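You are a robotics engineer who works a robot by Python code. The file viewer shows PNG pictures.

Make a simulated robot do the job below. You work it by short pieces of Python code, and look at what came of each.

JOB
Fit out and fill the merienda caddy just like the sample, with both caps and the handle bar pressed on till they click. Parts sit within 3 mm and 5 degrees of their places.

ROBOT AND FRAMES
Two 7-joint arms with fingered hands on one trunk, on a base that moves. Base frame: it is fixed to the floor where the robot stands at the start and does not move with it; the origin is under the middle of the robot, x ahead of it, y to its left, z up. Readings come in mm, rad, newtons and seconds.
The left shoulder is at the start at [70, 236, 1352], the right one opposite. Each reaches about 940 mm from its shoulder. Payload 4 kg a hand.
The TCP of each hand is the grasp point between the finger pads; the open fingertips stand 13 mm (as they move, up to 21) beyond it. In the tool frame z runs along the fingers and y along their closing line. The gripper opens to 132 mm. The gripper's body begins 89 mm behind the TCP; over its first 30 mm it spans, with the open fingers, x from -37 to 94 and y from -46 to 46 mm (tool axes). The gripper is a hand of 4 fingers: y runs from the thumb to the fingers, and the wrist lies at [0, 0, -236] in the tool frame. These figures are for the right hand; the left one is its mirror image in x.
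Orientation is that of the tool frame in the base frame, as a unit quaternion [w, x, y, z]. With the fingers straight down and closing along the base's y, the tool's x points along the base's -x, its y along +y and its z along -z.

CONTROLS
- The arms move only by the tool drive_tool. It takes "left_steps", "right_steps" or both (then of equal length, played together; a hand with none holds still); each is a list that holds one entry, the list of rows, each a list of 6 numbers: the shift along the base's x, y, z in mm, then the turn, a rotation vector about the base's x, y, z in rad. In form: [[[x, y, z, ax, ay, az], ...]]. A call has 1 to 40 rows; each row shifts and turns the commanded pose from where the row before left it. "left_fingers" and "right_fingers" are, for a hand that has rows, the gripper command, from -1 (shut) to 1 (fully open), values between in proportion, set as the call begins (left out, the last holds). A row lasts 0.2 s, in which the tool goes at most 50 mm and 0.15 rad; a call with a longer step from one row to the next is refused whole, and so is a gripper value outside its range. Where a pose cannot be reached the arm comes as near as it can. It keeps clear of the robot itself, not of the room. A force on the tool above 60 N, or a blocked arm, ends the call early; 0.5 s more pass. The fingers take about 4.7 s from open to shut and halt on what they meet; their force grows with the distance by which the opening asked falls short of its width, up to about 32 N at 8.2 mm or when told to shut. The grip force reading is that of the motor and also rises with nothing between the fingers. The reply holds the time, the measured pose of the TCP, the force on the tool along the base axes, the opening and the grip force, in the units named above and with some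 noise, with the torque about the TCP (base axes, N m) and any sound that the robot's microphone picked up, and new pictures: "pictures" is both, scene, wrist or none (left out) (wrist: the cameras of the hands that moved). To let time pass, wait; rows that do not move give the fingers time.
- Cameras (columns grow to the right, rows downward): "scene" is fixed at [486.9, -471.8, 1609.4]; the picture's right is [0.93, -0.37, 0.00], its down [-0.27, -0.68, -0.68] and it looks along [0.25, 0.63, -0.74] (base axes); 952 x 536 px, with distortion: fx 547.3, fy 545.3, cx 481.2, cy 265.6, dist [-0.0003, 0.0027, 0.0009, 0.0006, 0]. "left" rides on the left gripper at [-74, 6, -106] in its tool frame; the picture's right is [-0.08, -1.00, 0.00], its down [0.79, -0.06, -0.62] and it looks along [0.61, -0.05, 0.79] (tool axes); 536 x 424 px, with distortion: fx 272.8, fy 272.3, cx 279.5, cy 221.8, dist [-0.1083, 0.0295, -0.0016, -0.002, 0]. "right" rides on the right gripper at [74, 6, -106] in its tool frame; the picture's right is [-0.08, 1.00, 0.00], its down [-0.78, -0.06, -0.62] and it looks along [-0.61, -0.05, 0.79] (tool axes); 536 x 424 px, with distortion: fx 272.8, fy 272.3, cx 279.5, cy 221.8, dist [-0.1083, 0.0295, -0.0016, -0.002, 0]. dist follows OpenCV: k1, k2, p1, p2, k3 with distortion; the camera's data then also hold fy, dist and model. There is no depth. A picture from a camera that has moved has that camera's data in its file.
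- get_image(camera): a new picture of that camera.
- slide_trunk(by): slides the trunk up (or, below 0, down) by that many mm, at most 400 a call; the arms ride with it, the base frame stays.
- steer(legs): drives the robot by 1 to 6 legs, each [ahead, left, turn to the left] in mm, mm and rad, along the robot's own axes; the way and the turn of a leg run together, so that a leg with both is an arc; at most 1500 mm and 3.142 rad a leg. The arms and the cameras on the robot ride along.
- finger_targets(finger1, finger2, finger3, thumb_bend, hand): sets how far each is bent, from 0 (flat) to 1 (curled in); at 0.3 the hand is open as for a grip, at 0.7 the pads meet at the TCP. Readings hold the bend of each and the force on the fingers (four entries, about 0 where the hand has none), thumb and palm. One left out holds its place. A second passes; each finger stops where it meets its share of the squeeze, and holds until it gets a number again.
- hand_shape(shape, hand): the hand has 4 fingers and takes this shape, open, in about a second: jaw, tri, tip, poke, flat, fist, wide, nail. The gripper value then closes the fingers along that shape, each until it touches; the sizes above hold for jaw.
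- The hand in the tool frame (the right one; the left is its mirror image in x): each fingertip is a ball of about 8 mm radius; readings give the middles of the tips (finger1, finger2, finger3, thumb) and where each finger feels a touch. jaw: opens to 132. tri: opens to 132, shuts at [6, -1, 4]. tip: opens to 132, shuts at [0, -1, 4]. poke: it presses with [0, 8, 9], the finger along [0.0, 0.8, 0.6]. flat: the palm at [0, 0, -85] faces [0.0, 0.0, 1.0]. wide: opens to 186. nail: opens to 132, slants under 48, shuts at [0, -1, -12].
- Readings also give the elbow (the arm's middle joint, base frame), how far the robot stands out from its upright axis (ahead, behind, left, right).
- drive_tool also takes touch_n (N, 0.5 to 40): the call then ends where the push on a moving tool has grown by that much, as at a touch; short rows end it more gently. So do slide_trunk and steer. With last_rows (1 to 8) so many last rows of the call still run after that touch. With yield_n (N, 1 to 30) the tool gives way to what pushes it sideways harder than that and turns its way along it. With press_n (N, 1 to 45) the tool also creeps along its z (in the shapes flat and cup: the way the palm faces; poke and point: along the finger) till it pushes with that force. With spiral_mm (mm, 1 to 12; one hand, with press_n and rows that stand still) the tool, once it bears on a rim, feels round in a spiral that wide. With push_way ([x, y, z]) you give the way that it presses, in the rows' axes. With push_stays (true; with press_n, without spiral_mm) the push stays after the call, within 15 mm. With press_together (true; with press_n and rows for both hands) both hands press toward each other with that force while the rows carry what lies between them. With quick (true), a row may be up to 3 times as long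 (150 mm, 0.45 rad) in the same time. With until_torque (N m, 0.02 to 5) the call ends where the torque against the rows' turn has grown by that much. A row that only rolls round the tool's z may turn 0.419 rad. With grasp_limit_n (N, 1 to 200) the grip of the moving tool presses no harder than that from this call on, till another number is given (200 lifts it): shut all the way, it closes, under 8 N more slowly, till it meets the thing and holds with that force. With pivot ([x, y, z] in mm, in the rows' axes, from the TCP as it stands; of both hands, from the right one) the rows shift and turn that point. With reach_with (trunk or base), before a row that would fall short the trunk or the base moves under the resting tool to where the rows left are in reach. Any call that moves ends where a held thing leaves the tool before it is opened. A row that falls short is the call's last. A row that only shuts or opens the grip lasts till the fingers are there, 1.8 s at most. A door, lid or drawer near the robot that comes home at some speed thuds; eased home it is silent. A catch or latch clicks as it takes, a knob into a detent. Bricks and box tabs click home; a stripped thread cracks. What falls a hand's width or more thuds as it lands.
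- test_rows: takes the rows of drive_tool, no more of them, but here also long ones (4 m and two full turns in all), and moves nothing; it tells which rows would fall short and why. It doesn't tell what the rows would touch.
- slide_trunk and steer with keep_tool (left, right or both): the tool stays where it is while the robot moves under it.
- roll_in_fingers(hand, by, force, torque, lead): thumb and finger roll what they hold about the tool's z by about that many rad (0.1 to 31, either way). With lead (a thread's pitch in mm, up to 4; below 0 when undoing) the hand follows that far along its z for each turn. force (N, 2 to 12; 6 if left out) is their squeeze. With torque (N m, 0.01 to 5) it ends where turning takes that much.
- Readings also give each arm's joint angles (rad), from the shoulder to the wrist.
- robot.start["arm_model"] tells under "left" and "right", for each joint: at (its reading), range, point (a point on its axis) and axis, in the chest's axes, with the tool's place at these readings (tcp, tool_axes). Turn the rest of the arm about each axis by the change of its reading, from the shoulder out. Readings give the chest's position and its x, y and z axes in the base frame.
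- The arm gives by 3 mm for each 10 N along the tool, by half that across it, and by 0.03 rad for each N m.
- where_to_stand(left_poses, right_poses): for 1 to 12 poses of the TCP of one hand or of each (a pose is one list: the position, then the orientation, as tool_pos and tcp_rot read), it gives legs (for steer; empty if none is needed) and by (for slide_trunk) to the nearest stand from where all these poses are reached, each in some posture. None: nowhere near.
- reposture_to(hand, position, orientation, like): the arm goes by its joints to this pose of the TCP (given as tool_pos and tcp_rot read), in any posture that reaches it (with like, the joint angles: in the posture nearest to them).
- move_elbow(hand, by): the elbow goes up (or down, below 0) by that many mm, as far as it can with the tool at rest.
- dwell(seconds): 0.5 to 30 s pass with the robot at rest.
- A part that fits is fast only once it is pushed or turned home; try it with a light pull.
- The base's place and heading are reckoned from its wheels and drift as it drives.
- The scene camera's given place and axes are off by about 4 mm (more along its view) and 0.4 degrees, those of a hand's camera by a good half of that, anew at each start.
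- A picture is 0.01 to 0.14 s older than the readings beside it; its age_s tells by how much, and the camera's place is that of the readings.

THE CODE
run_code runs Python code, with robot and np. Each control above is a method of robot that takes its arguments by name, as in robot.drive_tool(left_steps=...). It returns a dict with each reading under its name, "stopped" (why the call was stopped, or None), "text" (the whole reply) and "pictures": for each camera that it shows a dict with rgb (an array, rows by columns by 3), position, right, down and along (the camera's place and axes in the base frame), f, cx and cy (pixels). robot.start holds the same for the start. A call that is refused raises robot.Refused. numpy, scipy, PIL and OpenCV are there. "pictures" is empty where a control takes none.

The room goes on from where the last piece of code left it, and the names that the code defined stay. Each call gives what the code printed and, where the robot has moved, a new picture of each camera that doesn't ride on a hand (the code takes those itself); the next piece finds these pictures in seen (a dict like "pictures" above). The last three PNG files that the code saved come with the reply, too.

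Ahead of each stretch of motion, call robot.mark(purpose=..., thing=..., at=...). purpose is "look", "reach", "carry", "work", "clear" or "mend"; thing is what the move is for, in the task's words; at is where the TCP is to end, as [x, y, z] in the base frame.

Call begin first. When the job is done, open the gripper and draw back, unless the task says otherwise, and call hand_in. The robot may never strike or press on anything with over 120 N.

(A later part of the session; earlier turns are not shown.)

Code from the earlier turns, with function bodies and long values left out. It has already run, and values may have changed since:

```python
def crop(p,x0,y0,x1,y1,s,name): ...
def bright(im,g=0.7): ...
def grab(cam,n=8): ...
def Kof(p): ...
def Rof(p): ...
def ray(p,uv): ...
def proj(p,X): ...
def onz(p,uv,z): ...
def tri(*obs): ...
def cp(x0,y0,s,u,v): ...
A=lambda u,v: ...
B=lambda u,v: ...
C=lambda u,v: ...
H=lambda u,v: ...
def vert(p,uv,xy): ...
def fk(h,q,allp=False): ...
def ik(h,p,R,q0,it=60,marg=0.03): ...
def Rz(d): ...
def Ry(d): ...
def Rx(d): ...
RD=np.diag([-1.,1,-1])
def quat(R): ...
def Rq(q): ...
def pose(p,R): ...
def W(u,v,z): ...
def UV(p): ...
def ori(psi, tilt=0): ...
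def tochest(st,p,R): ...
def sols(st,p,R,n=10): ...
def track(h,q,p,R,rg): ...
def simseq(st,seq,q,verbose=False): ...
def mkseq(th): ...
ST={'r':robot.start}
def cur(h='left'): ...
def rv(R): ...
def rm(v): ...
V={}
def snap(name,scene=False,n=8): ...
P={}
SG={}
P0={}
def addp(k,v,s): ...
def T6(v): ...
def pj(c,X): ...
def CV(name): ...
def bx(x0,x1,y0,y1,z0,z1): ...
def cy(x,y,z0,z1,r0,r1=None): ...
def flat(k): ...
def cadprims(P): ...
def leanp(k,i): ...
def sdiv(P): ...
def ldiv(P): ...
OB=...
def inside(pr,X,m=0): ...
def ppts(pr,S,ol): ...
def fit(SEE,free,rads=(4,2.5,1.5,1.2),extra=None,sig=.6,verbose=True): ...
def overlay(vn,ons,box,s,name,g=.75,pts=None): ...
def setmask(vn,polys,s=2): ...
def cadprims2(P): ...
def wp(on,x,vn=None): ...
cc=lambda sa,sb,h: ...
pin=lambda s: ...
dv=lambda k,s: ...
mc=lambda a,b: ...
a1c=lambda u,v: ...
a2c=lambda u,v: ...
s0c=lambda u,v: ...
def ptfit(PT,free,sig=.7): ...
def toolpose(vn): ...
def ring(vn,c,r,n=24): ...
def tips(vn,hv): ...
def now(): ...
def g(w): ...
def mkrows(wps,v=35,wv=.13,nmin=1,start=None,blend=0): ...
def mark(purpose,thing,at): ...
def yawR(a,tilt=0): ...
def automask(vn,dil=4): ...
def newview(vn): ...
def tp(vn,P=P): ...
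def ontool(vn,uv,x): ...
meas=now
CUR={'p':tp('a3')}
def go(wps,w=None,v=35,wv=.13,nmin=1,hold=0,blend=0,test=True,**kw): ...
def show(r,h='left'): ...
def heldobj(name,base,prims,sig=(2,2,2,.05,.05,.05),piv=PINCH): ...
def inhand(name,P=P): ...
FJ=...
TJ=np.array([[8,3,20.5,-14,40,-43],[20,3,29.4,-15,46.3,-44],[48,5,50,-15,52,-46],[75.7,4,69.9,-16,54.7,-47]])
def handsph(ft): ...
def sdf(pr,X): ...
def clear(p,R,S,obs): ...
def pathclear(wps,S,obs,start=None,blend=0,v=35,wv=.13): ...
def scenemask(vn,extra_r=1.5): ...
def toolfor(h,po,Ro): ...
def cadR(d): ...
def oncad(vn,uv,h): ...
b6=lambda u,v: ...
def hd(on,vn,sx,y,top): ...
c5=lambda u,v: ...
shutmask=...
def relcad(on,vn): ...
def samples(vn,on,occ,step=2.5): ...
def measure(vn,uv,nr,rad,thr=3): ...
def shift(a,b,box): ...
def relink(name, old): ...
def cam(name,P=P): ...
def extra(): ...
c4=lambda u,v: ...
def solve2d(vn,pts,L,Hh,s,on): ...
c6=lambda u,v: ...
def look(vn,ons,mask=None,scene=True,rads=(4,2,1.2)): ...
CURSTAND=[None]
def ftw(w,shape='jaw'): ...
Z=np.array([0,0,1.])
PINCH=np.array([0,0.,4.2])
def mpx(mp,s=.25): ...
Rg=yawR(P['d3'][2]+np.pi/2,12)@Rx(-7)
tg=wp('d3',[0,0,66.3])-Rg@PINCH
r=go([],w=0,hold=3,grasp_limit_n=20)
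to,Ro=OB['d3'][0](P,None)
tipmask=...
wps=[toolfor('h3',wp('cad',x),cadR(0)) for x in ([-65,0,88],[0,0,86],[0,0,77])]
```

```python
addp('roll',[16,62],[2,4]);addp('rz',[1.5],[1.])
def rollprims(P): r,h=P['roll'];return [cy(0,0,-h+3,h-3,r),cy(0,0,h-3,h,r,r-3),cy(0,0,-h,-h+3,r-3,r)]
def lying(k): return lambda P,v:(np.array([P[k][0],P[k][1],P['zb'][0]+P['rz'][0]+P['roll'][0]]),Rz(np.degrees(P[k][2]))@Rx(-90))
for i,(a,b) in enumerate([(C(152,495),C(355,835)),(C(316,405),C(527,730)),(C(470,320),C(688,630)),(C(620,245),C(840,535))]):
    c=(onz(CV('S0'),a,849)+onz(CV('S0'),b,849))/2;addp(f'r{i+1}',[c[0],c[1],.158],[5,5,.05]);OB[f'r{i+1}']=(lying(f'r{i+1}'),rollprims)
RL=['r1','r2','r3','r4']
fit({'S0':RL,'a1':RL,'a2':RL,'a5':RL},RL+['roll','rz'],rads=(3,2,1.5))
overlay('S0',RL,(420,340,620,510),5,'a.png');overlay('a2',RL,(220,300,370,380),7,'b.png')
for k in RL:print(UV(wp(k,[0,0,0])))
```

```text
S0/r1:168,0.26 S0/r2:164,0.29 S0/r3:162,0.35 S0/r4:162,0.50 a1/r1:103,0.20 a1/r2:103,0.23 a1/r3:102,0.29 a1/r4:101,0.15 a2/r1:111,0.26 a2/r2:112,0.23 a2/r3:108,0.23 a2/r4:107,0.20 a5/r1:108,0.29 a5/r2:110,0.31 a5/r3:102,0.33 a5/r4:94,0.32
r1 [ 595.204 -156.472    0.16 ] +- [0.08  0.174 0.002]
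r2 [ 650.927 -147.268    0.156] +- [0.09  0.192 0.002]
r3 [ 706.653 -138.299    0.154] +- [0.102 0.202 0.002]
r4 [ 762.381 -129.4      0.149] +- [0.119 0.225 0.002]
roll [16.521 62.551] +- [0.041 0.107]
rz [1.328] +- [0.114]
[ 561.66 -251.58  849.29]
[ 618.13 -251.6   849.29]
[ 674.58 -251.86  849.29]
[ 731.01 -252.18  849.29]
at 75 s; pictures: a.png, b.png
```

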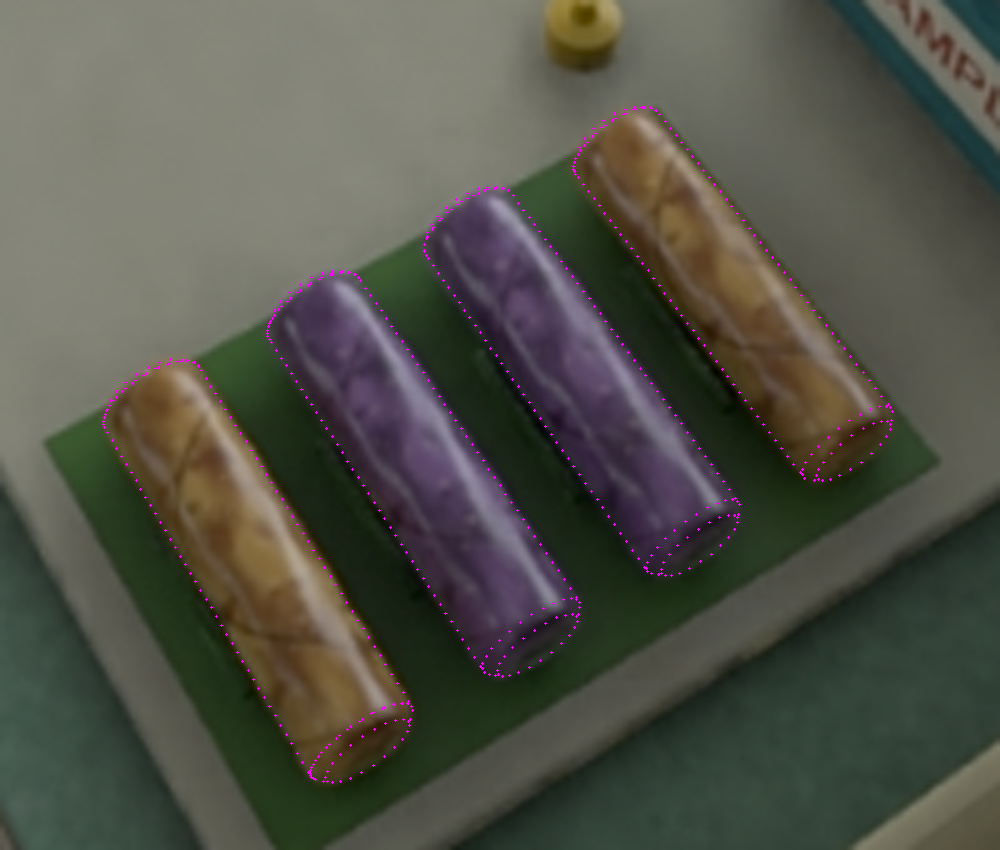

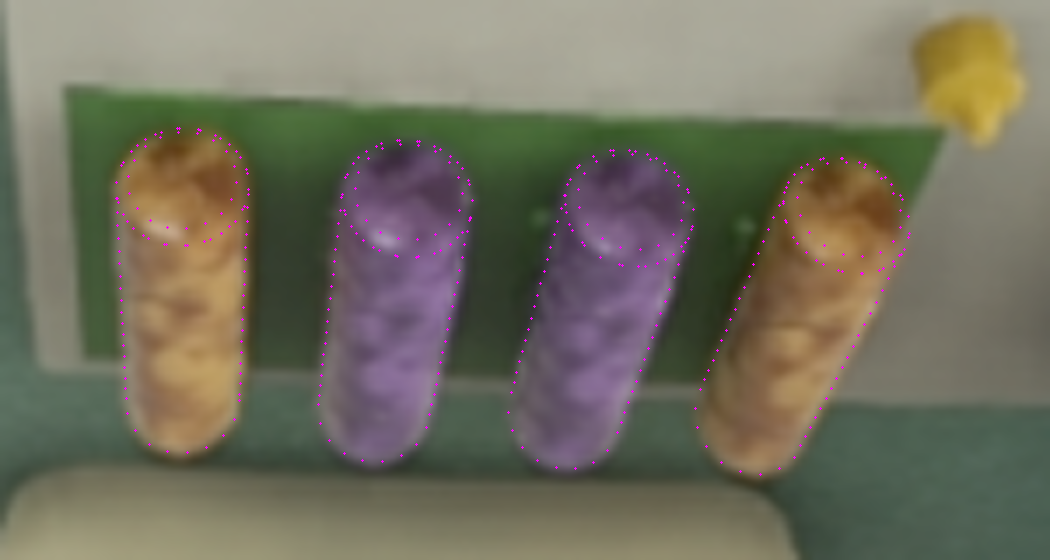

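```python
def handsph(ft):
    S=[]
    for i,f in enumerate(ft):
        J,s,rr,b=(FJ,1,[8,9,10,11],(32,-85)) if i<3 else (TJ,-1,[9.5,10.5,11.5,13],(31,-81))
        j=[np.interp(s*f[1],J[:,0],J[:,k]) for k in range(6)]
        pts=np.array([f,[f[0],s*j[2],j[3]],[f[0],s*j[4],j[5]],[f[0],s*b[0],b[1]]])
        for k in range(3):
            for a in np.linspace(0,1,6,endpoint=False):S.append([*(pts[k]*(1-a)+pts[k+1]*a),rr[k]*(1-a)+rr[k+1]*a,i])
    for x in np.linspace(-30,32,5):
        for y in np.linspace(-36,36,5):
            for z in (-95,-112,-128):S.append([x,y,z,10,4])
    for x in np.linspace(-86,-45,4):
        for y in (0,12):
            for z in (-103,-114,-126):S.append([x,y,z,10,5])
    for z in (-150,-180,-210,-236):S.append([0,0,z,42,6])
    return np.array(S)
CELL={'RR':(23.1,-46.2),'FR':(-23.1,-46.2),'RL':(23.1,46.2),'FL':(-23.1,46.2)}
for k,(a,b) in CELL.items(): OB['s'+k]=(flat('cad'),(lambda a,b:lambda P:[cy(a,b,10,135,16.5)])(a,b))
OB['divs']=(flat('cad'),lambda P:[bx(-43,43,21.1,25.1,10,68),bx(-43,43,-25.1,-21.1,10,68),bx(-2,2,-66,66,10,68),bx(-2,2,-14.3,14.3,10,83.4)])
def rollplace(k,ps,th,h=119):
    R=cadR(ps)@Ry(-th)@RD;return wp('cad',[*CELL[k],h])-R@PINCH,R
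Sc=handsph(ftw(33,'tip'));So=handsph(ftw(39,'tip'))
pss=np.arange(-100,101,10);print('      ',pss)
for k,oth in [('RR',[]),('FR',['sRR']),('FR',[]),('RR',['sFR']),('RL',['sRR','sFR']),('FL',['sRR','sFR','sRL']),('RL',['sRR','sFR','sFL'])]:
    print(k,oth)
    for th in (30,45,55,70):
        row=[]
        for ps in pss:
            c=min([clear(*rollplace(k,ps,th,h),S,['cad']+oth)[0] for h,S in [(119,So),(135,So),(150,Sc),(170,Sc),(185,Sc)]]);row.append(c)
        print('   ',th,np.array(row).round().astype(int).tolist())
```

```text
[-100  -90  -80  -70  -60  -50  -40  -30  -20  -10    0   10   20   30   40   50   60   70   80   90  100]
RR []
    30 [27, 22, 17, 12, 8, 4, -1, -7, -12, -18, -14, -10, -8, -4, 2, 8, 8, 9, 4, -1, -7]
    45 [0, 3, 4, 3, 0, 4, 0, -4, -10, -16, -16, -11, -5, 0, 4, 7, 8, 10, 3, -2, -5]
    55 [-9, -13, -21, -13, -10, 4, 0, -3, -8, -14, -18, -13, -8, 0, 8, 12, 12, 13, 7, 1, -4]
    70 [-10, -26, -37, -24, -11, 4, 0, -3, -7, -13, -18, -13, -9, -2, 6, 14, 20, 15, 8, 1, -5]
FR ['sRR']
    30 [-15, -14, -9, -3, 2, 6, 11, 12, 10, 11, 6, 1, -3, -7, -12, -17, -15, -14, -9, -12, -15]
    45 [-16, -13, -7, -2, 2, 6, 10, 12, 10, 11, 6, 1, -3, -6, -10, -14, -18, -12, -7, -11, -15]
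    55 [-21, -13, -9, -2, 2, 6, 10, 13, 10, 11, 6, 1, -3, -6, -9, -14, -16, -15, -9, -10, -15]
    70 [-37, -26, -10, -2, 2, 6, 10, 14, 10, 11, 6, 1, -3, -6, -9, -13, -17, -16, -10, -10, -14]
FR []
    30 [18, 23, 27, 31, 32, 28, 21, 12, 10, 11, 6, 1, -3, -7, -12, -17, -15, -14, -9, -5, 1]
    45 [4, 3, 0, 11, 28, 25, 20, 12, 10, 11, 6, 1, -3, -6, -10, -14, -18, -12, -7, -4, -1]
    55 [-21, -13, -9, 10, 24, 22, 20, 13, 10, 11, 6, 1, -3, -6, -9, -14, -16, -15, -9, -2, 4]
    70 [-37, -26, -10, 10, 21, 21, 21, 14, 10, 11, 6, 1, -3, -6, -9, -13, -17, -16, -10, -3, 4]
RR ['sFR']
    30 [-8, -12, -15, -13, -11, -7, -1, -7, -12, -18, -14, -10, -8, -4, 2, -4, -10, -13, -15, -14, -9]
    45 [-7, -11, -15, -15, -14, -11, -7, -4, -10, -16, -16, -11, -5, 0, -4, -9, -13, -15, -16, -13, -7]
    55 [-9, -13, -21, -17, -16, -13, -10, -4, -8, -14, -18, -13, -8, -1, -8, -12, -15, -17, -17, -12, -6]
    70 [-10, -26, -37, -24, -20, -18, -15, -7, -7, -13, -18, -13, -9, -4, -12, -16, -18, -20, -17, -11, -6]
RL ['sRR', 'sFR']
    30 [-9, -5, 1, 7, 8, 8, 5, -1, -6, -9, -11, -15, -14, -9, -4, 3, 9, 14, 18, 23, 19]
    45 [-7, -4, -1, 6, 8, 9, 6, 3, -2, -9, -13, -16, -12, -7, -1, 5, 0, 3, 4, 3, 0]
    55 [-9, -2, 4, 10, 12, 13, 10, 2, -4, -10, -13, -16, -12, -6, 0, 5, -10, -13, -21, -13, -9]
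    70 [-10, -3, 4, 12, 20, 17, 9, 2, -5, -9, -14, -16, -11, -5, -16, -20, -20, -24, -37, -26, -16]
FL ['sRR', 'sFR', 'sRL']
    30 [-15, -14, -9, -10, -13, -16, -14, -8, -2, 2, 7, 11, 16, 15, 10, 5, 0, -4, -8, -12, -15]
    45 [-16, -13, -7, -10, -14, -15, -12, -6, -2, 2, 6, 11, 16, 14, 10, 5, 0, -4, -7, -11, -15]
    55 [-17, -12, -6, -11, -14, -15, -11, -6, -1, 2, 6, 11, 15, 8, 6, 5, 1, -4, -9, -13, -21]
    70 [-17, -11, -6, -11, -16, -15, -10, -5, -1, 2, 6, 11, 13, 4, -2, -5, -5, -9, -13, -26, -37]
RL ['sRR', 'sFR', 'sFL']
    30 [-9, -12, -15, -13, -11, -7, -1, -1, -6, -9, -11, -15, -14, -9, -4, -4, -10, -13, -15, -14, -9]
    45 [-7, -11, -15, -15, -14, -11, -7, 0, -2, -9, -13, -16, -12, -7, -4, -9, -13, -15, -16, -13, -7]
    55 [-9, -10, -15, -17, -16, -13, -10, -4, -4, -10, -13, -16, -12, -6, -8, -12, -15, -17, -21, -13, -9]
    70 [-10, -10, -14, -19, -20, -18, -15, -7, -5, -9, -14, -16, -11, -5, -16, -20, -20, -24, -37, -26, -16]
at 75 s; pictures: none, as the robot has not moved
```

```python
r=ST['r'];print(r['chest position'],r['chest axes'],r['robot x, y, heading'],r['trunk travel left (down, up)'])
def tochest(st,p,R):
    r=ST['r'];c=np.array(r['chest position'])+W(st[0],st[1],st[3]);Rc=Rz(st[2])@np.array(r['chest axes']).T
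    return Rc.T@(p-c),Rc.T@R
qn=np.array(r['left_joint angles']);print(fk('left',qn)[0],tochest((0,0,0,0),*CUR['p'])[0])
def rollpick(k,th,d=16):
    R=Rz(np.degrees(P[k][2])+90)@Ry(90-th)@RD;return wp(k,[0,0,62.5-d])-R@PINCH,R
print(UV(rollpick('r1',55)[0]))
PS={'RR':44,'FR':-20,'RL':-44,'FL':18}
def fullseq(th):
    s=[('ld',*w) for w in wps]+[('ld',*toolfor('h3',wp('cad',[0,0,10]),cadR(0))),('out',*wps[0])]
    for k,c in zip(RL,['RR','FR','RL','FL']):
        p,R=rollpick(k,th);s+=[('pick',p,R),('lift',p+100*Z,R),('over',*rollplace(c,PS[c],th,205)),('pl',*rollplace(c,PS[c],th)),('over',*rollplace(c,PS[c],th,200))]
    return s
for st in [(0,0,0,0),(0,0,0,40),(0,0,0,80),(30,0,0,0),(30,0,0,40),(30,0,5,0),(30,0,5,40),(50,0,8,20),(60,0,8,0),(40,20,5,0)]:
    print(st,simseq(st,fullseq(55),qn.copy()).round(2).tolist())
```

```text
[61.2, 38.8, 1182.8] [[0.998, 0.0635, -0.003], [-0.0635, 0.998, 0.0012], [0.0031, -0.001, 1.0]] [58.0, 42.4, 0.066] [-662.0, 278.0]
[ 559.52  203.84 -188.14] [ 566.04  204.77 -191.64]
[ 561.85 -202.67  852.73]
(0, 0, 0, 0) [0.06, -2.89, -2.78, -2.43, -0.7, 0.18, 0.56, 0.11, 0.08, 0.07, 0.1, 0.53, 0.31, 0.32, 0.39, 0.43, 0.44, 0.01, -0.05, 0.01, 0.19, 0.22, 0.2, 0.21, 0.23]
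(0, 0, 0, 40) [0.1, -2.46, -2.37, -2.12, -0.24, 0.2, 0.55, 0.1, 0.08, 0.06, 0.1, 0.52, 0.29, 0.31, 0.38, 0.4, 0.42, -0.07, -0.09, -0.02, 0.14, 0.2, 0.2, 0.21, 0.22]
(0, 0, 0, 80) [0.12, -2.13, -2.08, -2.03, -0.07, 0.22, 0.54, 0.09, 0.08, 0.05, 0.1, 0.5, 0.28, 0.29, 0.36, 0.36, 0.39, -0.15, -0.1, -0.06, 0.11, 0.18, 0.18, 0.2, 0.21]
(30, 0, 0, 0) [0.14, -0.97, -0.74, -0.14, 0.09, 0.23, 0.56, 0.12, 0.09, 0.08, 0.12, 0.55, 0.3, 0.31, 0.31, 0.36, 0.49, -0.02, -0.15, -0.03, 0.26, 0.36, 0.2, 0.18, 0.2]
(30, 0, 0, 40) [0.16, -0.24, -0.07, 0.04, 0.1, 0.24, 0.56, 0.11, 0.07, 0.07, 0.12, 0.54, 0.3, 0.31, 0.32, 0.37, 0.48, -0.14, -0.2, -0.11, 0.21, 0.34, 0.19, 0.18, 0.19]
(30, 0, 5, 0) [0.11, -2.22, -2.12, -1.74, 0.0, 0.22, 0.46, 0.08, 0.08, 0.07, 0.1, 0.43, 0.32, 0.32, 0.38, 0.34, 0.35, 0.04, -0.01, 0.04, 0.13, 0.16, 0.22, 0.21, 0.25]
(30, 0, 5, 40) [0.14, -1.76, -1.68, -1.4, 0.06, 0.23, 0.45, 0.08, 0.07, 0.06, 0.1, 0.42, 0.3, 0.3, 0.38, 0.32, 0.34, -0.0, -0.06, 0.01, 0.08, 0.13, 0.21, 0.21, 0.24]
(50, 0, 8, 20) [0.16, -1.43, -1.32, -0.93, 0.1, 0.25, 0.39, 0.04, 0.03, 0.05, 0.05, 0.38, 0.33, 0.32, 0.36, 0.29, 0.3, 0.03, -0.03, 0.03, 0.09, 0.12, 0.21, 0.21, 0.26]
(60, 0, 8, 0) [0.17, -1.05, -0.89, -0.35, 0.11, 0.26, 0.4, 0.04, 0.03, 0.05, 0.06, 0.39, 0.32, 0.32, 0.32, 0.31, 0.32, 0.05, -0.02, 0.04, 0.16, 0.18, 0.24, 0.21, 0.26]
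(40, 20, 5, 0) [0.14, -1.92, -1.81, -1.42, 0.04, 0.23, 0.4, 0.04, 0.04, 0.05, 0.05, 0.39, 0.32, 0.32, 0.36, 0.3, 0.31, 0.07, 0.01, 0.06, 0.09, 0.12, 0.2, 0.2, 0.25]
at 75 s; pictures: none, as the robot has not moved
```

```python
PS={'RR':42,'FR':-20,'RL':-40,'FL':18}
res=[]
for u in (40,55,70):
  for v in (0,25,50):
    for de in (-6,-3,0,3):
      for tz in (-30,0,30):
        o=simseq((u,v,de,tz),fullseq(55),qn.copy());res.append((round(o.min(),2),(u,v,de,tz),o.round(2).tolist()))
res.sort(key=lambda a:-a[0])
for x in res[:12]:print(x)
```

```text
(np.float64(0.02), (70, 50, -6, -30), [0.15, 0.04, 0.06, 0.1, 0.16, 0.27, 0.55, 0.12, 0.09, 0.09, 0.14, 0.57, 0.14, 0.14, 0.15, 0.22, 0.56, 0.17, 0.02, 0.09, 0.36, 0.48, 0.18, 0.12, 0.16])
(np.float64(0.02), (70, 50, -3, -30), [0.16, 0.02, 0.04, 0.09, 0.16, 0.27, 0.49, 0.11, 0.09, 0.09, 0.13, 0.5, 0.19, 0.18, 0.19, 0.26, 0.48, 0.19, 0.04, 0.11, 0.39, 0.4, 0.21, 0.14, 0.19])
(np.float64(0.02), (70, 50, 0, 0), [0.17, 0.03, 0.05, 0.1, 0.16, 0.28, 0.42, 0.07, 0.05, 0.07, 0.08, 0.43, 0.22, 0.23, 0.23, 0.3, 0.4, 0.15, 0.02, 0.09, 0.28, 0.3, 0.22, 0.15, 0.2])
(np.float64(0.01), (70, 25, 0, -30), [0.16, 0.01, 0.03, 0.08, 0.15, 0.27, 0.5, 0.12, 0.1, 0.1, 0.14, 0.51, 0.2, 0.2, 0.2, 0.26, 0.48, 0.15, 0.02, 0.08, 0.38, 0.39, 0.22, 0.16, 0.2])
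(np.float64(0.01), (70, 50, 3, 30), [0.18, 0.02, 0.05, 0.09, 0.16, 0.29, 0.35, 0.02, 0.01, 0.02, 0.03, 0.36, 0.27, 0.29, 0.28, 0.3, 0.31, 0.12, 0.01, 0.07, 0.14, 0.17, 0.22, 0.16, 0.2])
(np.float64(0.0), (55, 50, -3, 0), [0.17, 0.01, 0.04, 0.08, 0.14, 0.27, 0.49, 0.11, 0.07, 0.07, 0.12, 0.49, 0.23, 0.24, 0.23, 0.3, 0.46, 0.13, 0.0, 0.07, 0.34, 0.36, 0.19, 0.13, 0.18])
(np.float64(0.0), (70, 25, 3, 0), [0.18, 0.02, 0.04, 0.09, 0.16, 0.28, 0.43, 0.08, 0.06, 0.08, 0.1, 0.43, 0.24, 0.25, 0.24, 0.31, 0.4, 0.12, 0.0, 0.07, 0.27, 0.29, 0.23, 0.17, 0.21])
(np.float64(-0.02), (55, 50, -6, -30), [0.14, -0.02, 0.02, 0.07, 0.13, 0.25, 0.55, 0.12, 0.09, 0.08, 0.13, 0.57, 0.19, 0.19, 0.19, 0.26, 0.54, 0.16, 0.02, 0.09, 0.41, 0.46, 0.18, 0.12, 0.16])
(np.float64(-0.02), (55, 50, 0, 30), [0.18, 0.01, 0.03, 0.07, 0.14, 0.27, 0.42, 0.07, 0.05, 0.05, 0.08, 0.42, 0.28, 0.29, 0.28, 0.35, 0.37, 0.1, -0.02, 0.05, 0.2, 0.23, 0.2, 0.14, 0.19])
(np.float64(-0.02), (70, 25, -3, -30), [0.15, 0.04, 0.06, 0.1, 0.15, 0.26, 0.56, 0.14, 0.1, 0.1, 0.15, 0.57, 0.16, 0.16, 0.16, 0.22, 0.55, 0.13, -0.02, 0.06, 0.4, 0.48, 0.19, 0.13, 0.18])
(np.float64(-0.02), (70, 50, -3, 0), [0.17, 0.06, 0.08, 0.12, 0.17, 0.28, 0.48, 0.11, 0.07, 0.08, 0.13, 0.5, 0.18, 0.19, 0.19, 0.26, 0.48, 0.13, -0.02, 0.06, 0.38, 0.39, 0.19, 0.12, 0.17])
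(np.float64(-0.03), (55, 25, 0, 0), [0.17, -0.03, 0.02, 0.07, 0.14, 0.26, 0.49, 0.13, 0.09, 0.08, 0.13, 0.5, 0.24, 0.25, 0.25, 0.31, 0.46, 0.1, -0.03, 0.05, 0.33, 0.35, 0.2, 0.15, 0.2])
at 75 s; pictures: none, as the robot has not moved
```

```python
for b in [(0,0,0),(60,35,-2),(75,50,-3)]:
    for tz in (0,50,100):print(b,tz,simseq((*b,tz),fullseq(55)[:5],qn.copy()).round(2).tolist())
    for th in (50,55,62):
      for tz in (0,-60,-120):
        q,_,_=ik('left',*tochest((*b,tz),*wps[0]),qn)
        print('   ',th,tz,simseq((*b,tz),fullseq(th)[5:],qn.copy()).round(2).tolist())
OB['table']=(flat('mat'),lambda P:[bx(-400,400,-600,600,-20,0)])
for th in (48,50,55,62):print(th,[clear(*rollpick(k,th),S[S[:,4]>=lo],['table']+RL[i+1:]) for i,k in [(0,'r1')] for S,lo in [(handsph(ftw(39,'tip')),0),(So,4)]])
simseq((60,35,-2,-60),fullseq(55)[5:],qn.copy(),True);
```

```text
(0, 0, 0) 0 [0.06, -2.89, -2.78, -2.43, -0.7]
(0, 0, 0) 50 [0.11, -2.36, -2.28, -2.07, -0.17]
(0, 0, 0) 100 [0.14, -2.03, -2.0, -2.13, -0.09]
    50 0 [0.24, 0.61, 0.14, 0.14, 0.12, 0.14, 0.59, 0.33, 0.34, 0.4, 0.48, 0.51, 0.09, 0.04, 0.08, 0.28, 0.32, 0.24, 0.24, 0.25]
    50 -60 [0.24, 0.63, 0.14, 0.15, 0.12, 0.14, 0.6, 0.34, 0.34, 0.41, 0.46, 0.52, 0.14, 0.09, 0.12, 0.33, 0.34, 0.24, 0.24, 0.25]
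    50 -120 [0.23, 0.64, 0.12, 0.14, 0.11, 0.12, 0.6, 0.35, 0.35, 0.42, 0.43, 0.5, 0.19, 0.14, 0.16, 0.35, 0.3, 0.23, 0.25, 0.25]
    55 0 [0.23, 0.55, 0.13, 0.1, 0.09, 0.12, 0.53, 0.31, 0.32, 0.39, 0.43, 0.44, 0.05, 0.01, 0.04, 0.19, 0.22, 0.2, 0.21, 0.23]
    55 -60 [0.23, 0.57, 0.13, 0.11, 0.1, 0.11, 0.54, 0.32, 0.33, 0.4, 0.42, 0.44, 0.12, 0.05, 0.09, 0.24, 0.24, 0.21, 0.22, 0.24]
    55 -120 [0.23, 0.58, 0.12, 0.12, 0.1, 0.1, 0.53, 0.34, 0.35, 0.41, 0.4, 0.42, 0.18, 0.11, 0.14, 0.25, 0.2, 0.22, 0.23, 0.24]
    62 0 [0.23, 0.46, 0.07, 0.03, 0.03, 0.07, 0.43, 0.26, 0.28, 0.35, 0.32, 0.33, 0.01, -0.1, -0.01, 0.07, 0.11, 0.15, 0.16, 0.18]
    62 -60 [0.23, 0.47, 0.08, 0.05, 0.05, 0.08, 0.43, 0.29, 0.3, 0.35, 0.33, 0.32, 0.08, -0.0, 0.04, 0.09, 0.12, 0.17, 0.18, 0.2]
    62 -120 [0.22, 0.48, 0.07, 0.07, 0.07, 0.07, 0.42, 0.32, 0.33, 0.36, 0.33, 0.29, 0.15, 0.06, 0.1, 0.09, 0.1, 0.15, 0.2, 0.22]
(60, 35, -2) 0 [0.17, 0.03, 0.06, 0.1, 0.15]
(60, 35, -2) 50 [0.19, 0.09, 0.11, 0.14, 0.18]
(60, 35, -2) 100 [0.2, 0.13, 0.15, 0.16, 0.19]
    50 0 [0.24, 0.57, 0.16, 0.13, 0.12, 0.17, 0.58, 0.26, 0.26, 0.26, 0.33, 0.55, 0.16, 0.05, 0.1, 0.43, 0.46, 0.23, 0.18, 0.22]
    50 -60 [0.23, 0.59, 0.16, 0.15, 0.13, 0.16, 0.59, 0.28, 0.26, 0.26, 0.35, 0.56, 0.24, 0.13, 0.18, 0.47, 0.47, 0.25, 0.21, 0.23]
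    50 -120 [0.23, 0.6, 0.15, 0.15, 0.13, 0.15, 0.6, 0.34, 0.27, 0.29, 0.4, 0.55, 0.29, 0.21, 0.25, 0.48, 0.45, 0.26, 0.24, 0.22]
    55 0 [0.24, 0.51, 0.12, 0.08, 0.08, 0.13, 0.51, 0.21, 0.22, 0.21, 0.28, 0.49, 0.1, -0.05, 0.04, 0.38, 0.39, 0.19, 0.13, 0.18]
    55 -60 [0.23, 0.52, 0.13, 0.11, 0.1, 0.13, 0.52, 0.22, 0.21, 0.21, 0.29, 0.49, 0.19, 0.07, 0.13, 0.4, 0.39, 0.22, 0.17, 0.21]
    55 -120 [0.22, 0.54, 0.13, 0.12, 0.11, 0.13, 0.53, 0.27, 0.22, 0.24, 0.34, 0.48, 0.27, 0.16, 0.21, 0.4, 0.37, 0.25, 0.21, 0.21]
    62 0 [0.23, 0.41, 0.05, 0.01, 0.02, 0.07, 0.42, 0.16, 0.18, 0.17, 0.23, 0.39, 0.01, -0.31, -0.13, 0.26, 0.27, 0.12, 0.05, 0.09]
    62 -60 [0.22, 0.43, 0.06, 0.04, 0.05, 0.08, 0.43, 0.16, 0.16, 0.16, 0.22, 0.38, 0.12, -0.07, 0.05, 0.28, 0.26, 0.17, 0.1, 0.15]
    62 -120 [0.22, 0.44, 0.05, 0.06, 0.07, 0.07, 0.43, 0.2, 0.16, 0.17, 0.26, 0.36, 0.22, 0.08, 0.14, 0.28, 0.22, 0.22, 0.16, 0.19]
(75, 50, -3) 0 [0.17, 0.07, 0.1, 0.13, 0.18]
(75, 50, -3) 50 [0.19, 0.12, 0.14, 0.16, 0.2]
(75, 50, -3) 100 [0.2, 0.15, 0.17, 0.18, 0.21]
    50 0 [0.23, 0.55, 0.16, 0.13, 0.12, 0.17, 0.56, 0.21, 0.22, 0.22, 0.29, 0.55, 0.2, 0.07, 0.13, 0.43, 0.47, 0.23, 0.17, 0.21]
    50 -60 [0.23, 0.56, 0.16, 0.15, 0.13, 0.17, 0.57, 0.24, 0.21, 0.22, 0.31, 0.56, 0.28, 0.17, 0.22, 0.45, 0.48, 0.25, 0.2, 0.23]
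    50 -120 [0.23, 0.57, 0.15, 0.15, 0.13, 0.15, 0.58, 0.3, 0.22, 0.25, 0.36, 0.55, 0.34, 0.25, 0.29, 0.49, 0.47, 0.24, 0.24, 0.22]
    55 0 [0.23, 0.48, 0.11, 0.07, 0.08, 0.13, 0.5, 0.17, 0.18, 0.17, 0.24, 0.48, 0.14, -0.03, 0.06, 0.38, 0.4, 0.19, 0.12, 0.16]
    55 -60 [0.23, 0.5, 0.12, 0.1, 0.1, 0.13, 0.51, 0.18, 0.17, 0.17, 0.25, 0.49, 0.24, 0.1, 0.16, 0.39, 0.41, 0.23, 0.17, 0.21]
    55 -120 [0.22, 0.51, 0.11, 0.12, 0.11, 0.13, 0.52, 0.23, 0.17, 0.19, 0.3, 0.48, 0.31, 0.2, 0.25, 0.41, 0.38, 0.23, 0.22, 0.21]
    62 0 [0.22, 0.39, 0.03, -0.01, 0.01, 0.04, 0.4, 0.12, 0.14, 0.13, 0.19, 0.38, 0.03, -0.35, -0.13, 0.27, 0.29, 0.13, 0.04, 0.08]
    62 -60 [0.22, 0.41, 0.04, 0.03, 0.04, 0.05, 0.41, 0.12, 0.12, 0.12, 0.19, 0.38, 0.15, -0.05, 0.06, 0.29, 0.28, 0.18, 0.1, 0.15]
    62 -120 [0.22, 0.42, 0.03, 0.04, 0.06, 0.05, 0.42, 0.16, 0.12, 0.13, 0.22, 0.36, 0.25, 0.1, 0.17, 0.29, 0.24, 0.21, 0.16, 0.19]
48 [(-1.8, 'thumb', 'r2', 0), (30.0, 'cam', 'table', 0)]
50 [(-1.6, 'thumb', 'r2', 0), (34.7, 'cam', 'table', 0)]
55 [(-1.2, 'thumb', 'r2', 0), (46.3, 'cam', 'table', 0)]
62 [(-0.7, 'thumb', 'r2', 0), (62.1, 'cam', 'table', 0)]
pick 0.23 0.0 [ 1.79  0.11 -1.88  1.74 -0.65  0.04  0.25] [407. 242.  70.]
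lift 0.52 0.0 [ 1.95  0.14 -1.76  1.75 -0.76  0.19  0.34] [390. 252. 126.]
over 0.13 0.0 [ 2.44 -0.26 -2.42  1.58 -1.33  0.22 -0.85] [297. 124. 238.]
pl 0.11 0.0 [ 2.24 -0.27 -2.42  1.58 -1.36  0.07 -0.74] [338. 121. 187.]
over 0.1 0.0 [ 2.41 -0.24 -2.39  1.58 -1.36  0.19 -0.86] [304. 129. 233.]
pick 0.13 0.0 [ 1.74  0.11 -1.85  1.55 -0.69  0.15  0.1 ] [410. 244.  53.]
lift 0.52 0.0 [ 1.9   0.13 -1.75  1.56 -0.8   0.28  0.18] [397. 249. 109.]
over 0.22 0.0 [ 2.46  0.7  -2.22  2.29 -0.8  -0.43 -1.93] [256. 439. 209.]
pl 0.21 0.0 [ 2.21  0.72 -2.23  2.3  -0.72 -0.67 -2.04] [299. 445. 151.]
over 0.21 0.0 [ 2.35  0.75 -2.1   2.29 -0.89 -0.46 -1.95] [269. 452. 182.]
pick 0.29 0.0 [ 1.64  0.09 -1.72  1.31 -0.83  0.21 -0.12] [414. 234.  21.]
lift 0.49 0.0 [ 1.8   0.09 -1.65  1.31 -0.94  0.33 -0.05] [405. 235.  79.]
over 0.19 0.0 [ 2.31  1.17 -2.17  2.04 -0.6   0.02 -2.81] [195. 543.  96.]
pl 0.07 0.0 [ 2.13  1.18 -2.23  2.06 -0.42 -0.09 -2.93] [206. 546.  67.]
over 0.13 0.0 [ 2.28  1.18 -2.14  2.04 -0.6   0.01 -2.82] [196. 544.  91.]
pick 0.4 0.0 [ 1.6  -0.   -1.68  1.   -0.91  0.33 -0.32] [413. 202.  10.]
lift 0.39 0.0 [ 1.77 -0.01 -1.65  0.99 -1.01  0.44 -0.26] [406. 200.  70.]
over 0.22 0.0 [ 2.58  0.3  -2.34  2.23 -1.22 -0.28 -1.03] [263. 314. 277.]
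pl 0.17 0.0 [ 2.36  0.23 -2.4   2.24 -1.25 -0.48 -0.87] [322. 291. 230.]
over 0.21 0.0 [ 2.55  0.31 -2.32  2.23 -1.25 -0.3  -1.03] [271. 319. 269.]
at 75 s; pictures: none, as the robot has not moved
```

```python
r=show(robot.steer(legs=[[65,52,-0.044]],keep_tool='left'));print(r['robot x, y, heading'],r['chest position'],r['left_tool_pos'],CUR['p'][0])
addp('st2',[0]*6,[8,8,1,.001,.001,.01]);CURSTAND[0]='st2'
snap('c4',True);newview('c4');V['c4']['stand']='st2';m=V['c4']['mask'].copy();setmask('c4',tipmask);V['c4']['mask']|=m
overlay('c4',['cad','h3','mat'],(0,0,536,424),2,'a.png')
```

```text
stop: None | t 77.2 | F [-0.2, -0.7, 0.1] T [0.01, 0.0, 0.03] | w 0.1 gf 19.8 [0.0, 18.9, 0.0, 0.0, 18.9, 0.1] | q [ 2.26  0.33 -2.21  1.76 -1.34  0.65 -0.22]
   extra {'left_touch': [None, [-0.2, 3.7, 4.4], None, [0.0, -1.2, 3.9]]}
[121.0, 97.8, 0.023] [122.6, 92.7, 1182.6] [610.3, 279.9, 990.6] [612.5  279.29 989.69]
at 77 s; pictures: scene, a.png
```

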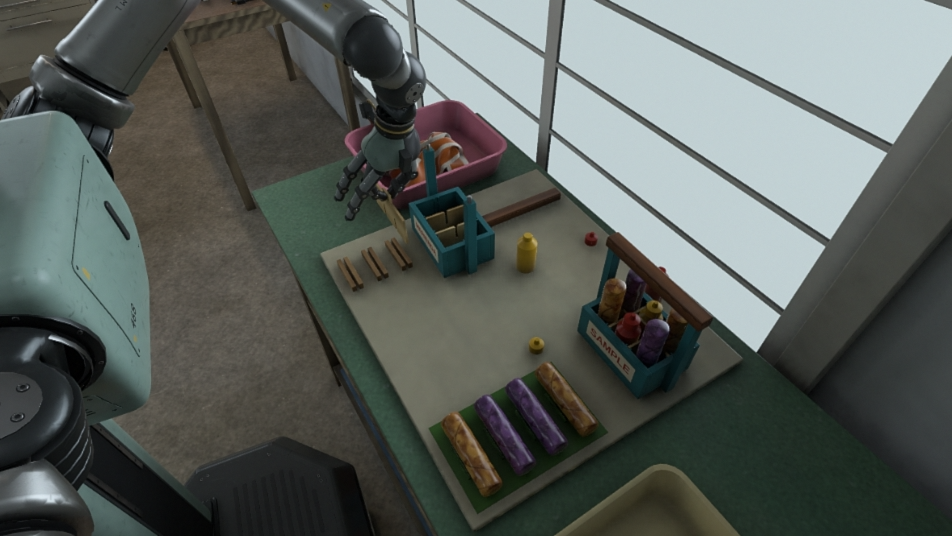

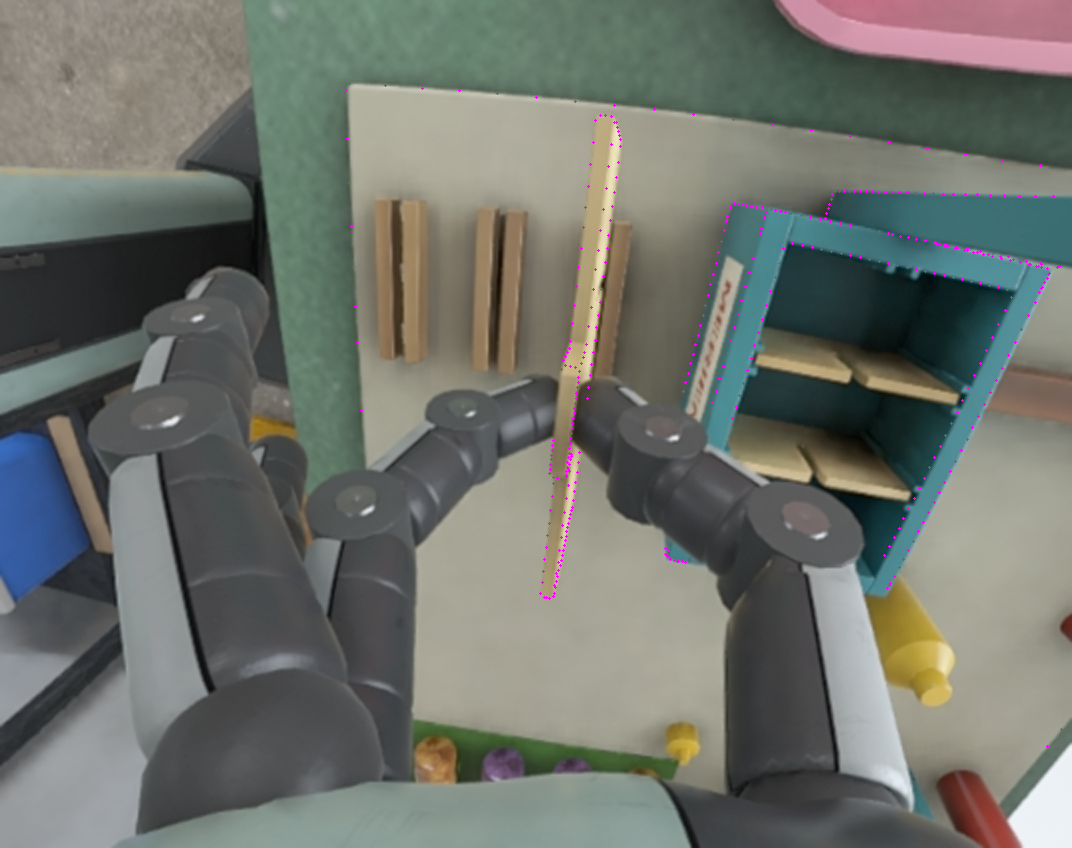

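```python
fit({'c4':['cad','-h3','mat']},['st2','vc4'],rads=(3,2,1.2));CUR['p']=tp('c4')
def toworld(p,R):
    ts,Rs=T6(P[CURSTAND[0]]);pv=W(756,152,900);return Rs@(p-pv)+pv+ts,Rs@R
def rowsfor(wps,v=35,wv=.13,nmin=1,blend=0):
    Rs=T6(P[CURSTAND[0]])[1]
    return [[*map(float,Rs.T@x[:3]),*map(float,Rs.T@x[3:])] for x in np.array(mkrows(wps,v,wv,nmin,start=CUR['p'],blend=blend))] if wps else []
def go(wps,w=None,v=35,wv=.13,nmin=1,hold=0,blend=0,test=True,**kw):
    rows=rowsfor(wps,v,wv,nmin,blend)+[[0.]*6]*hold
    if test and wps:
        tx=robot.test_rows(left_steps=[rows])['text']
        if not tx.startswith('every row'): print(len(rows),tx); raise RuntimeError('out of reach')
    if w is not None: kw['left_fingers']=g(w)
    r=show(robot.drive_tool(left_steps=[rows],**kw))
    p,R=meas();pr,Rr=cur();pm,R=toworld((p+pr)/2,R)
    if wps:
        Rt=[CUR['p'][1]]+[b for a,b in wps if b is not None];CUR['p']=(np.array(wps[-1][0],float),Rt[-1])
    print('   meas',pm,'err',pm-CUR['p'][0],'rot err deg',np.degrees(rv(R@CUR['p'][1].T)))
    if r['stopped'] or 'press_n' in kw or 'yield_n' in kw:CUR['p']=(pm,R)
    return r
def show(r,h='left'):
    ST['r']=r
    print('stop:',(r['stopped'] or '')[:200],'| t',r['clock'],'| F',r[h+'_wrist_force'],'T',r[h+'_torque'],'| w',r[h+'_gripper_width'],'gf',r[h+'_grasp_force'],r[h+'_finger forces'],'| q',np.array(r[h+'_joint angles']))
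    ex={k:v for k,v in r.items() if k not in robot.start and 'joints allow' not in k and not k.startswith('stopped in') and not k.startswith('right_')}
    if ex:print('   extra',ex)
    return r
wps=[toolfor('h3',wp('cad',x),cadR(0)) for x in ([-65,0,88],[0,0,87],[0,0,77])]
go(wps,v=14)
look('c5',['cad','-h3'],tipmask);print(relcad('h3','c5'))
fit({'c3':['cad','h3'],'Sc3':['h3','-cad'],'c5':['cad','h3'],'Sc5':['h3','-cad']},['vc3','vc5','h3'],rads=(1.5,1.2));print(relcad('h3','c5'));CUR['p']=tp('c5')
overlay('c5',['cad','h3'],(240,35,350,175),8,'a.png');overlay('c5',['cad','h3'],(240,170,350,310),8,'b.png');overlay('Sc5',['h3','cad'],(395,150,495,270),9,'c.png')
```

```text
c4/cad:280,0.22 c4/mat:60,0.52
st2 [-0.381 -0.223 -0.43  -0.    -0.     0.001] +- [1.008 1.021 0.722 0.001 0.001 0.002]
vc4 [-0.006 -0.003 -0.43  -0.    -0.001  0.   ] +- [0.992 0.992 0.722 0.001 0.001 0.002]
stop:  | t 79.4 | F [-0.1, -0.3, -0.4] T [-0.03, 0.0, -0.01] | w 0.1 gf 19.7 [0.0, 18.9, 0.0, 0.1, 18.9, 0.0] | q [ 2.14  0.01 -2.48  1.18 -1.3   0.88 -0.57]
   extra {'left_touch': [None, [-0.1, 2.6, 4.5], None, [0.2, -1.4, 4.0]]}
   meas [719.03 267.39 979.62] err [-2.16 -0.24  1.61] rot err deg [-0.06 -0.1   0.06]
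c5/cad:265,0.29
vc5 [ 1.325  0.807  0.037  0.002 -0.001 -0.002] +- [0.057 0.149 0.141 0.002 0.001 0.001]
   vision-cmd [-0.41 -0.22  1.8 ] [ 0.08 -0.16 -0.04]
(array([-0.22, -0.09, 78.8 ]), array([-0.04, -0.17,  0.06]))
c3/cad:285,0.25 c3/h3:143,0.21 Sc3/h3:59,0.15 c5/cad:266,0.28 c5/h3:143,0.20 Sc5/h3:42,0.12
vc3 [ 0.772 -0.589  0.06  -0.001 -0.001  0.   ] +- [0.143 0.152 0.27  0.001 0.001 0.001]
vc5 [ 1.342  0.784  0.094  0.003 -0.001 -0.002] +- [0.054 0.148 0.138 0.002 0.001 0.001]
h3 [-0.173  1.334 -0.564  0.026  0.008 -0.004] +- [0.122 0.041 0.288 0.001 0.005 0.001]
(array([-0.12, -0.08, 78.84]), array([-0.03, -0.25,  0.12]))
at 79 s; pictures: scene, a.png, b.png, c.png
```

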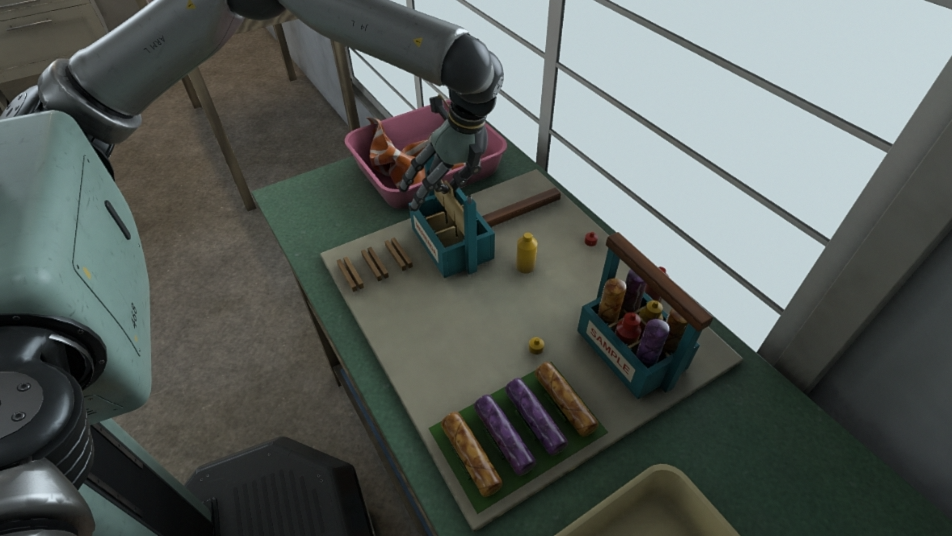

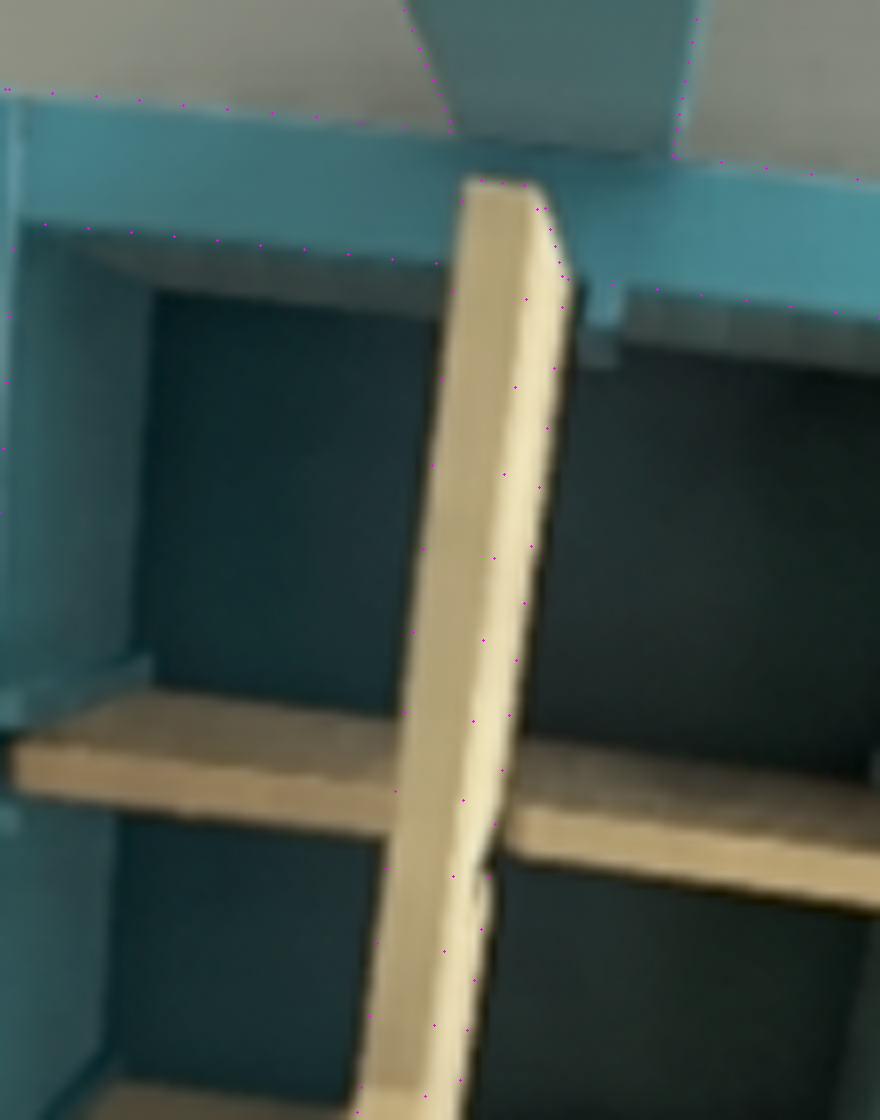

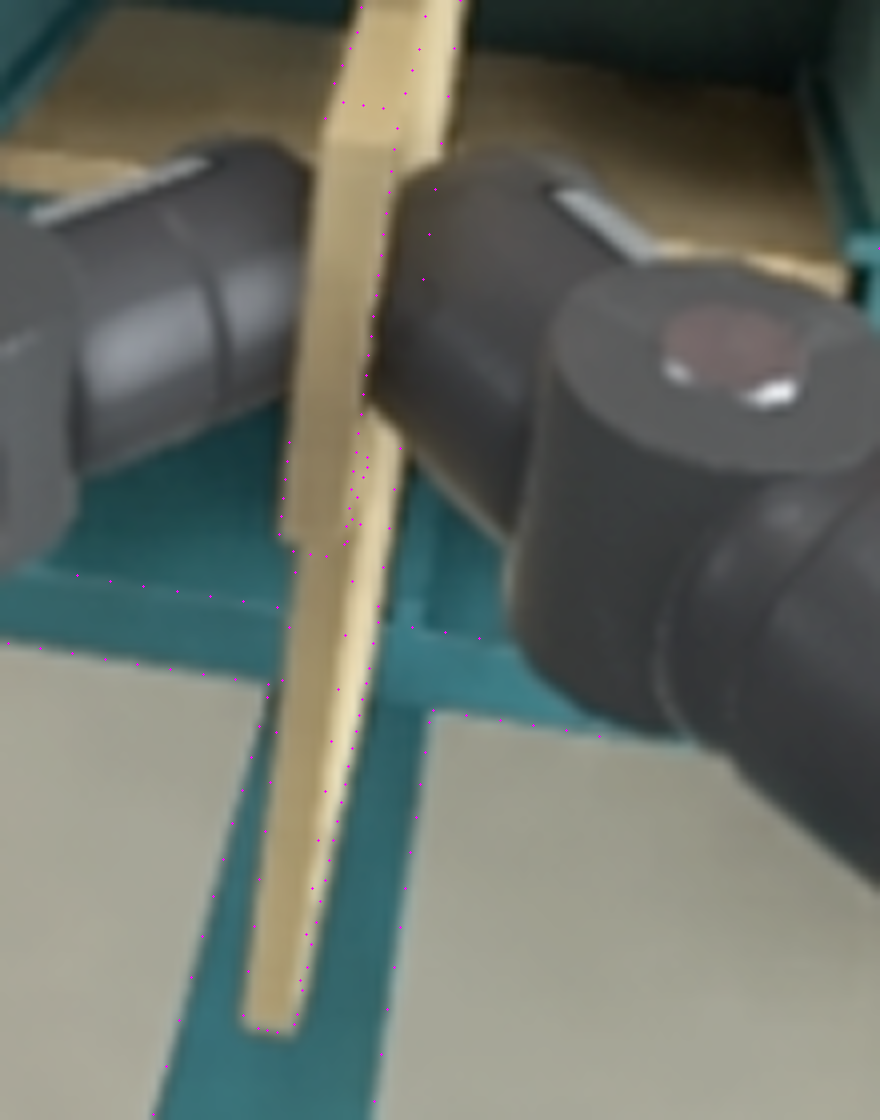

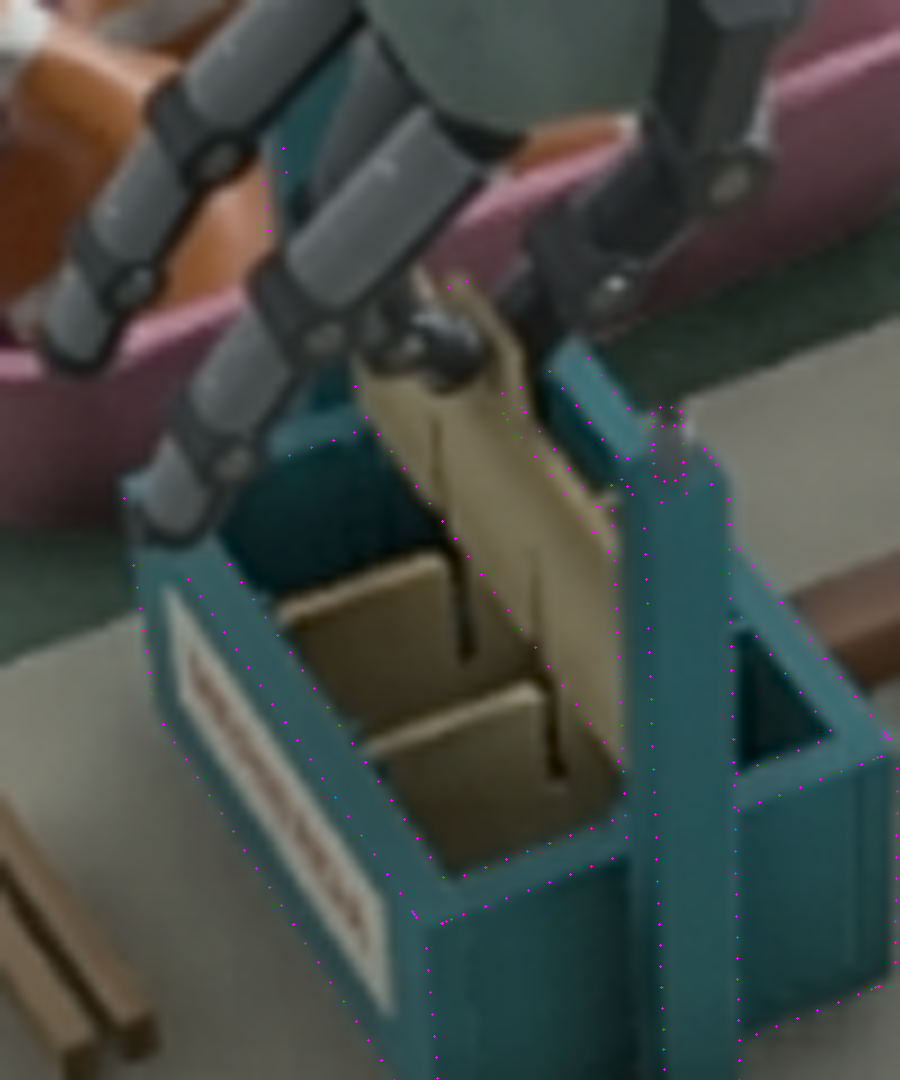

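```python
p,R=CUR['p'];r=go([(p-6.5*Z,R)],v=3.3)
look('c6',['cad','-h3'],tipmask);e=relcad('h3','c6');print(e)
overlay('c6',['cad','h3'],(240,35,350,310),4,'a.png')
if abs(e[0][0])<.45 and abs(e[0][1])<.6 and abs(e[1][0])<.35:
    p,R=CUR['p'];r=go([(p-54*Z,R)],v=4.5,touch_n=4)
    look('c7',['cad','-h3'],tipmask);print(relcad('h3','c7'));overlay('c7',['cad','h3'],(0,0,536,424),2,'b.png')
```

```text
stop:  | t 80.2 | F [-0.5, 0.8, 0.8] T [0.02, -0.02, 0.01] | w 0.1 gf 20.4 [0.1, 19.0, 0.0, 0.0, 18.9, 0.1] | q [ 2.13  0.02 -2.47  1.18 -1.29  0.87 -0.56]
   extra {'left_touch': [None, [0.3, 2.4, 4.1], None, [0.0, -1.2, 4.5]]}
   meas [719.45 268.64 972.89] err [-1.35  1.26 -0.48] rot err deg [-0.2  -0.01  0.08]
c6/cad:261,0.29
vc6 [ 0.269 -1.047  0.022  0.001  0.    -0.   ] +- [0.061 0.144 0.147 0.002 0.001 0.001]
   vision-cmd [ 0.36  0.18 -1.04] [-0.15 -0.01  0.07]
(array([ 0.25, -0.12, 71.3 ]), array([ 0.04, -0.24, -0.03]))
stop:  | t 83.0 | F [-1.1, -1.4, 0.4] T [-0.02, 0.01, 0.0] | w 0.1 gf 19.8 [0.0, 19.3, 0.0, 0.0, 18.1, 0.1] | q [ 2.03  0.04 -2.45  1.19 -1.24  0.77 -0.5 ]
   extra {'left_touch': [None, [0.4, 2.8, 4.3], None, [-0.5, -1.1, 3.9]]}
   meas [719.42 268.67 917.57] err [-1.75  1.1  -0.77] rot err deg [ 0.01  0.14 -0.09]
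c7/cad:256,0.23
vc7 [ 1.946  0.273  0.329  0.003 -0.    -0.   ] +- [0.045 0.061 0.074 0.001 0.001 0.001]
   vision-cmd [ 0.59  0.87 -0.54] [ 0.18  0.12 -0.1 ]
(array([ 0.81,  0.92, 16.76]), array([-0.06, -0.13,  0.17]))
at 83 s; pictures: scene, a.png, b.png
```

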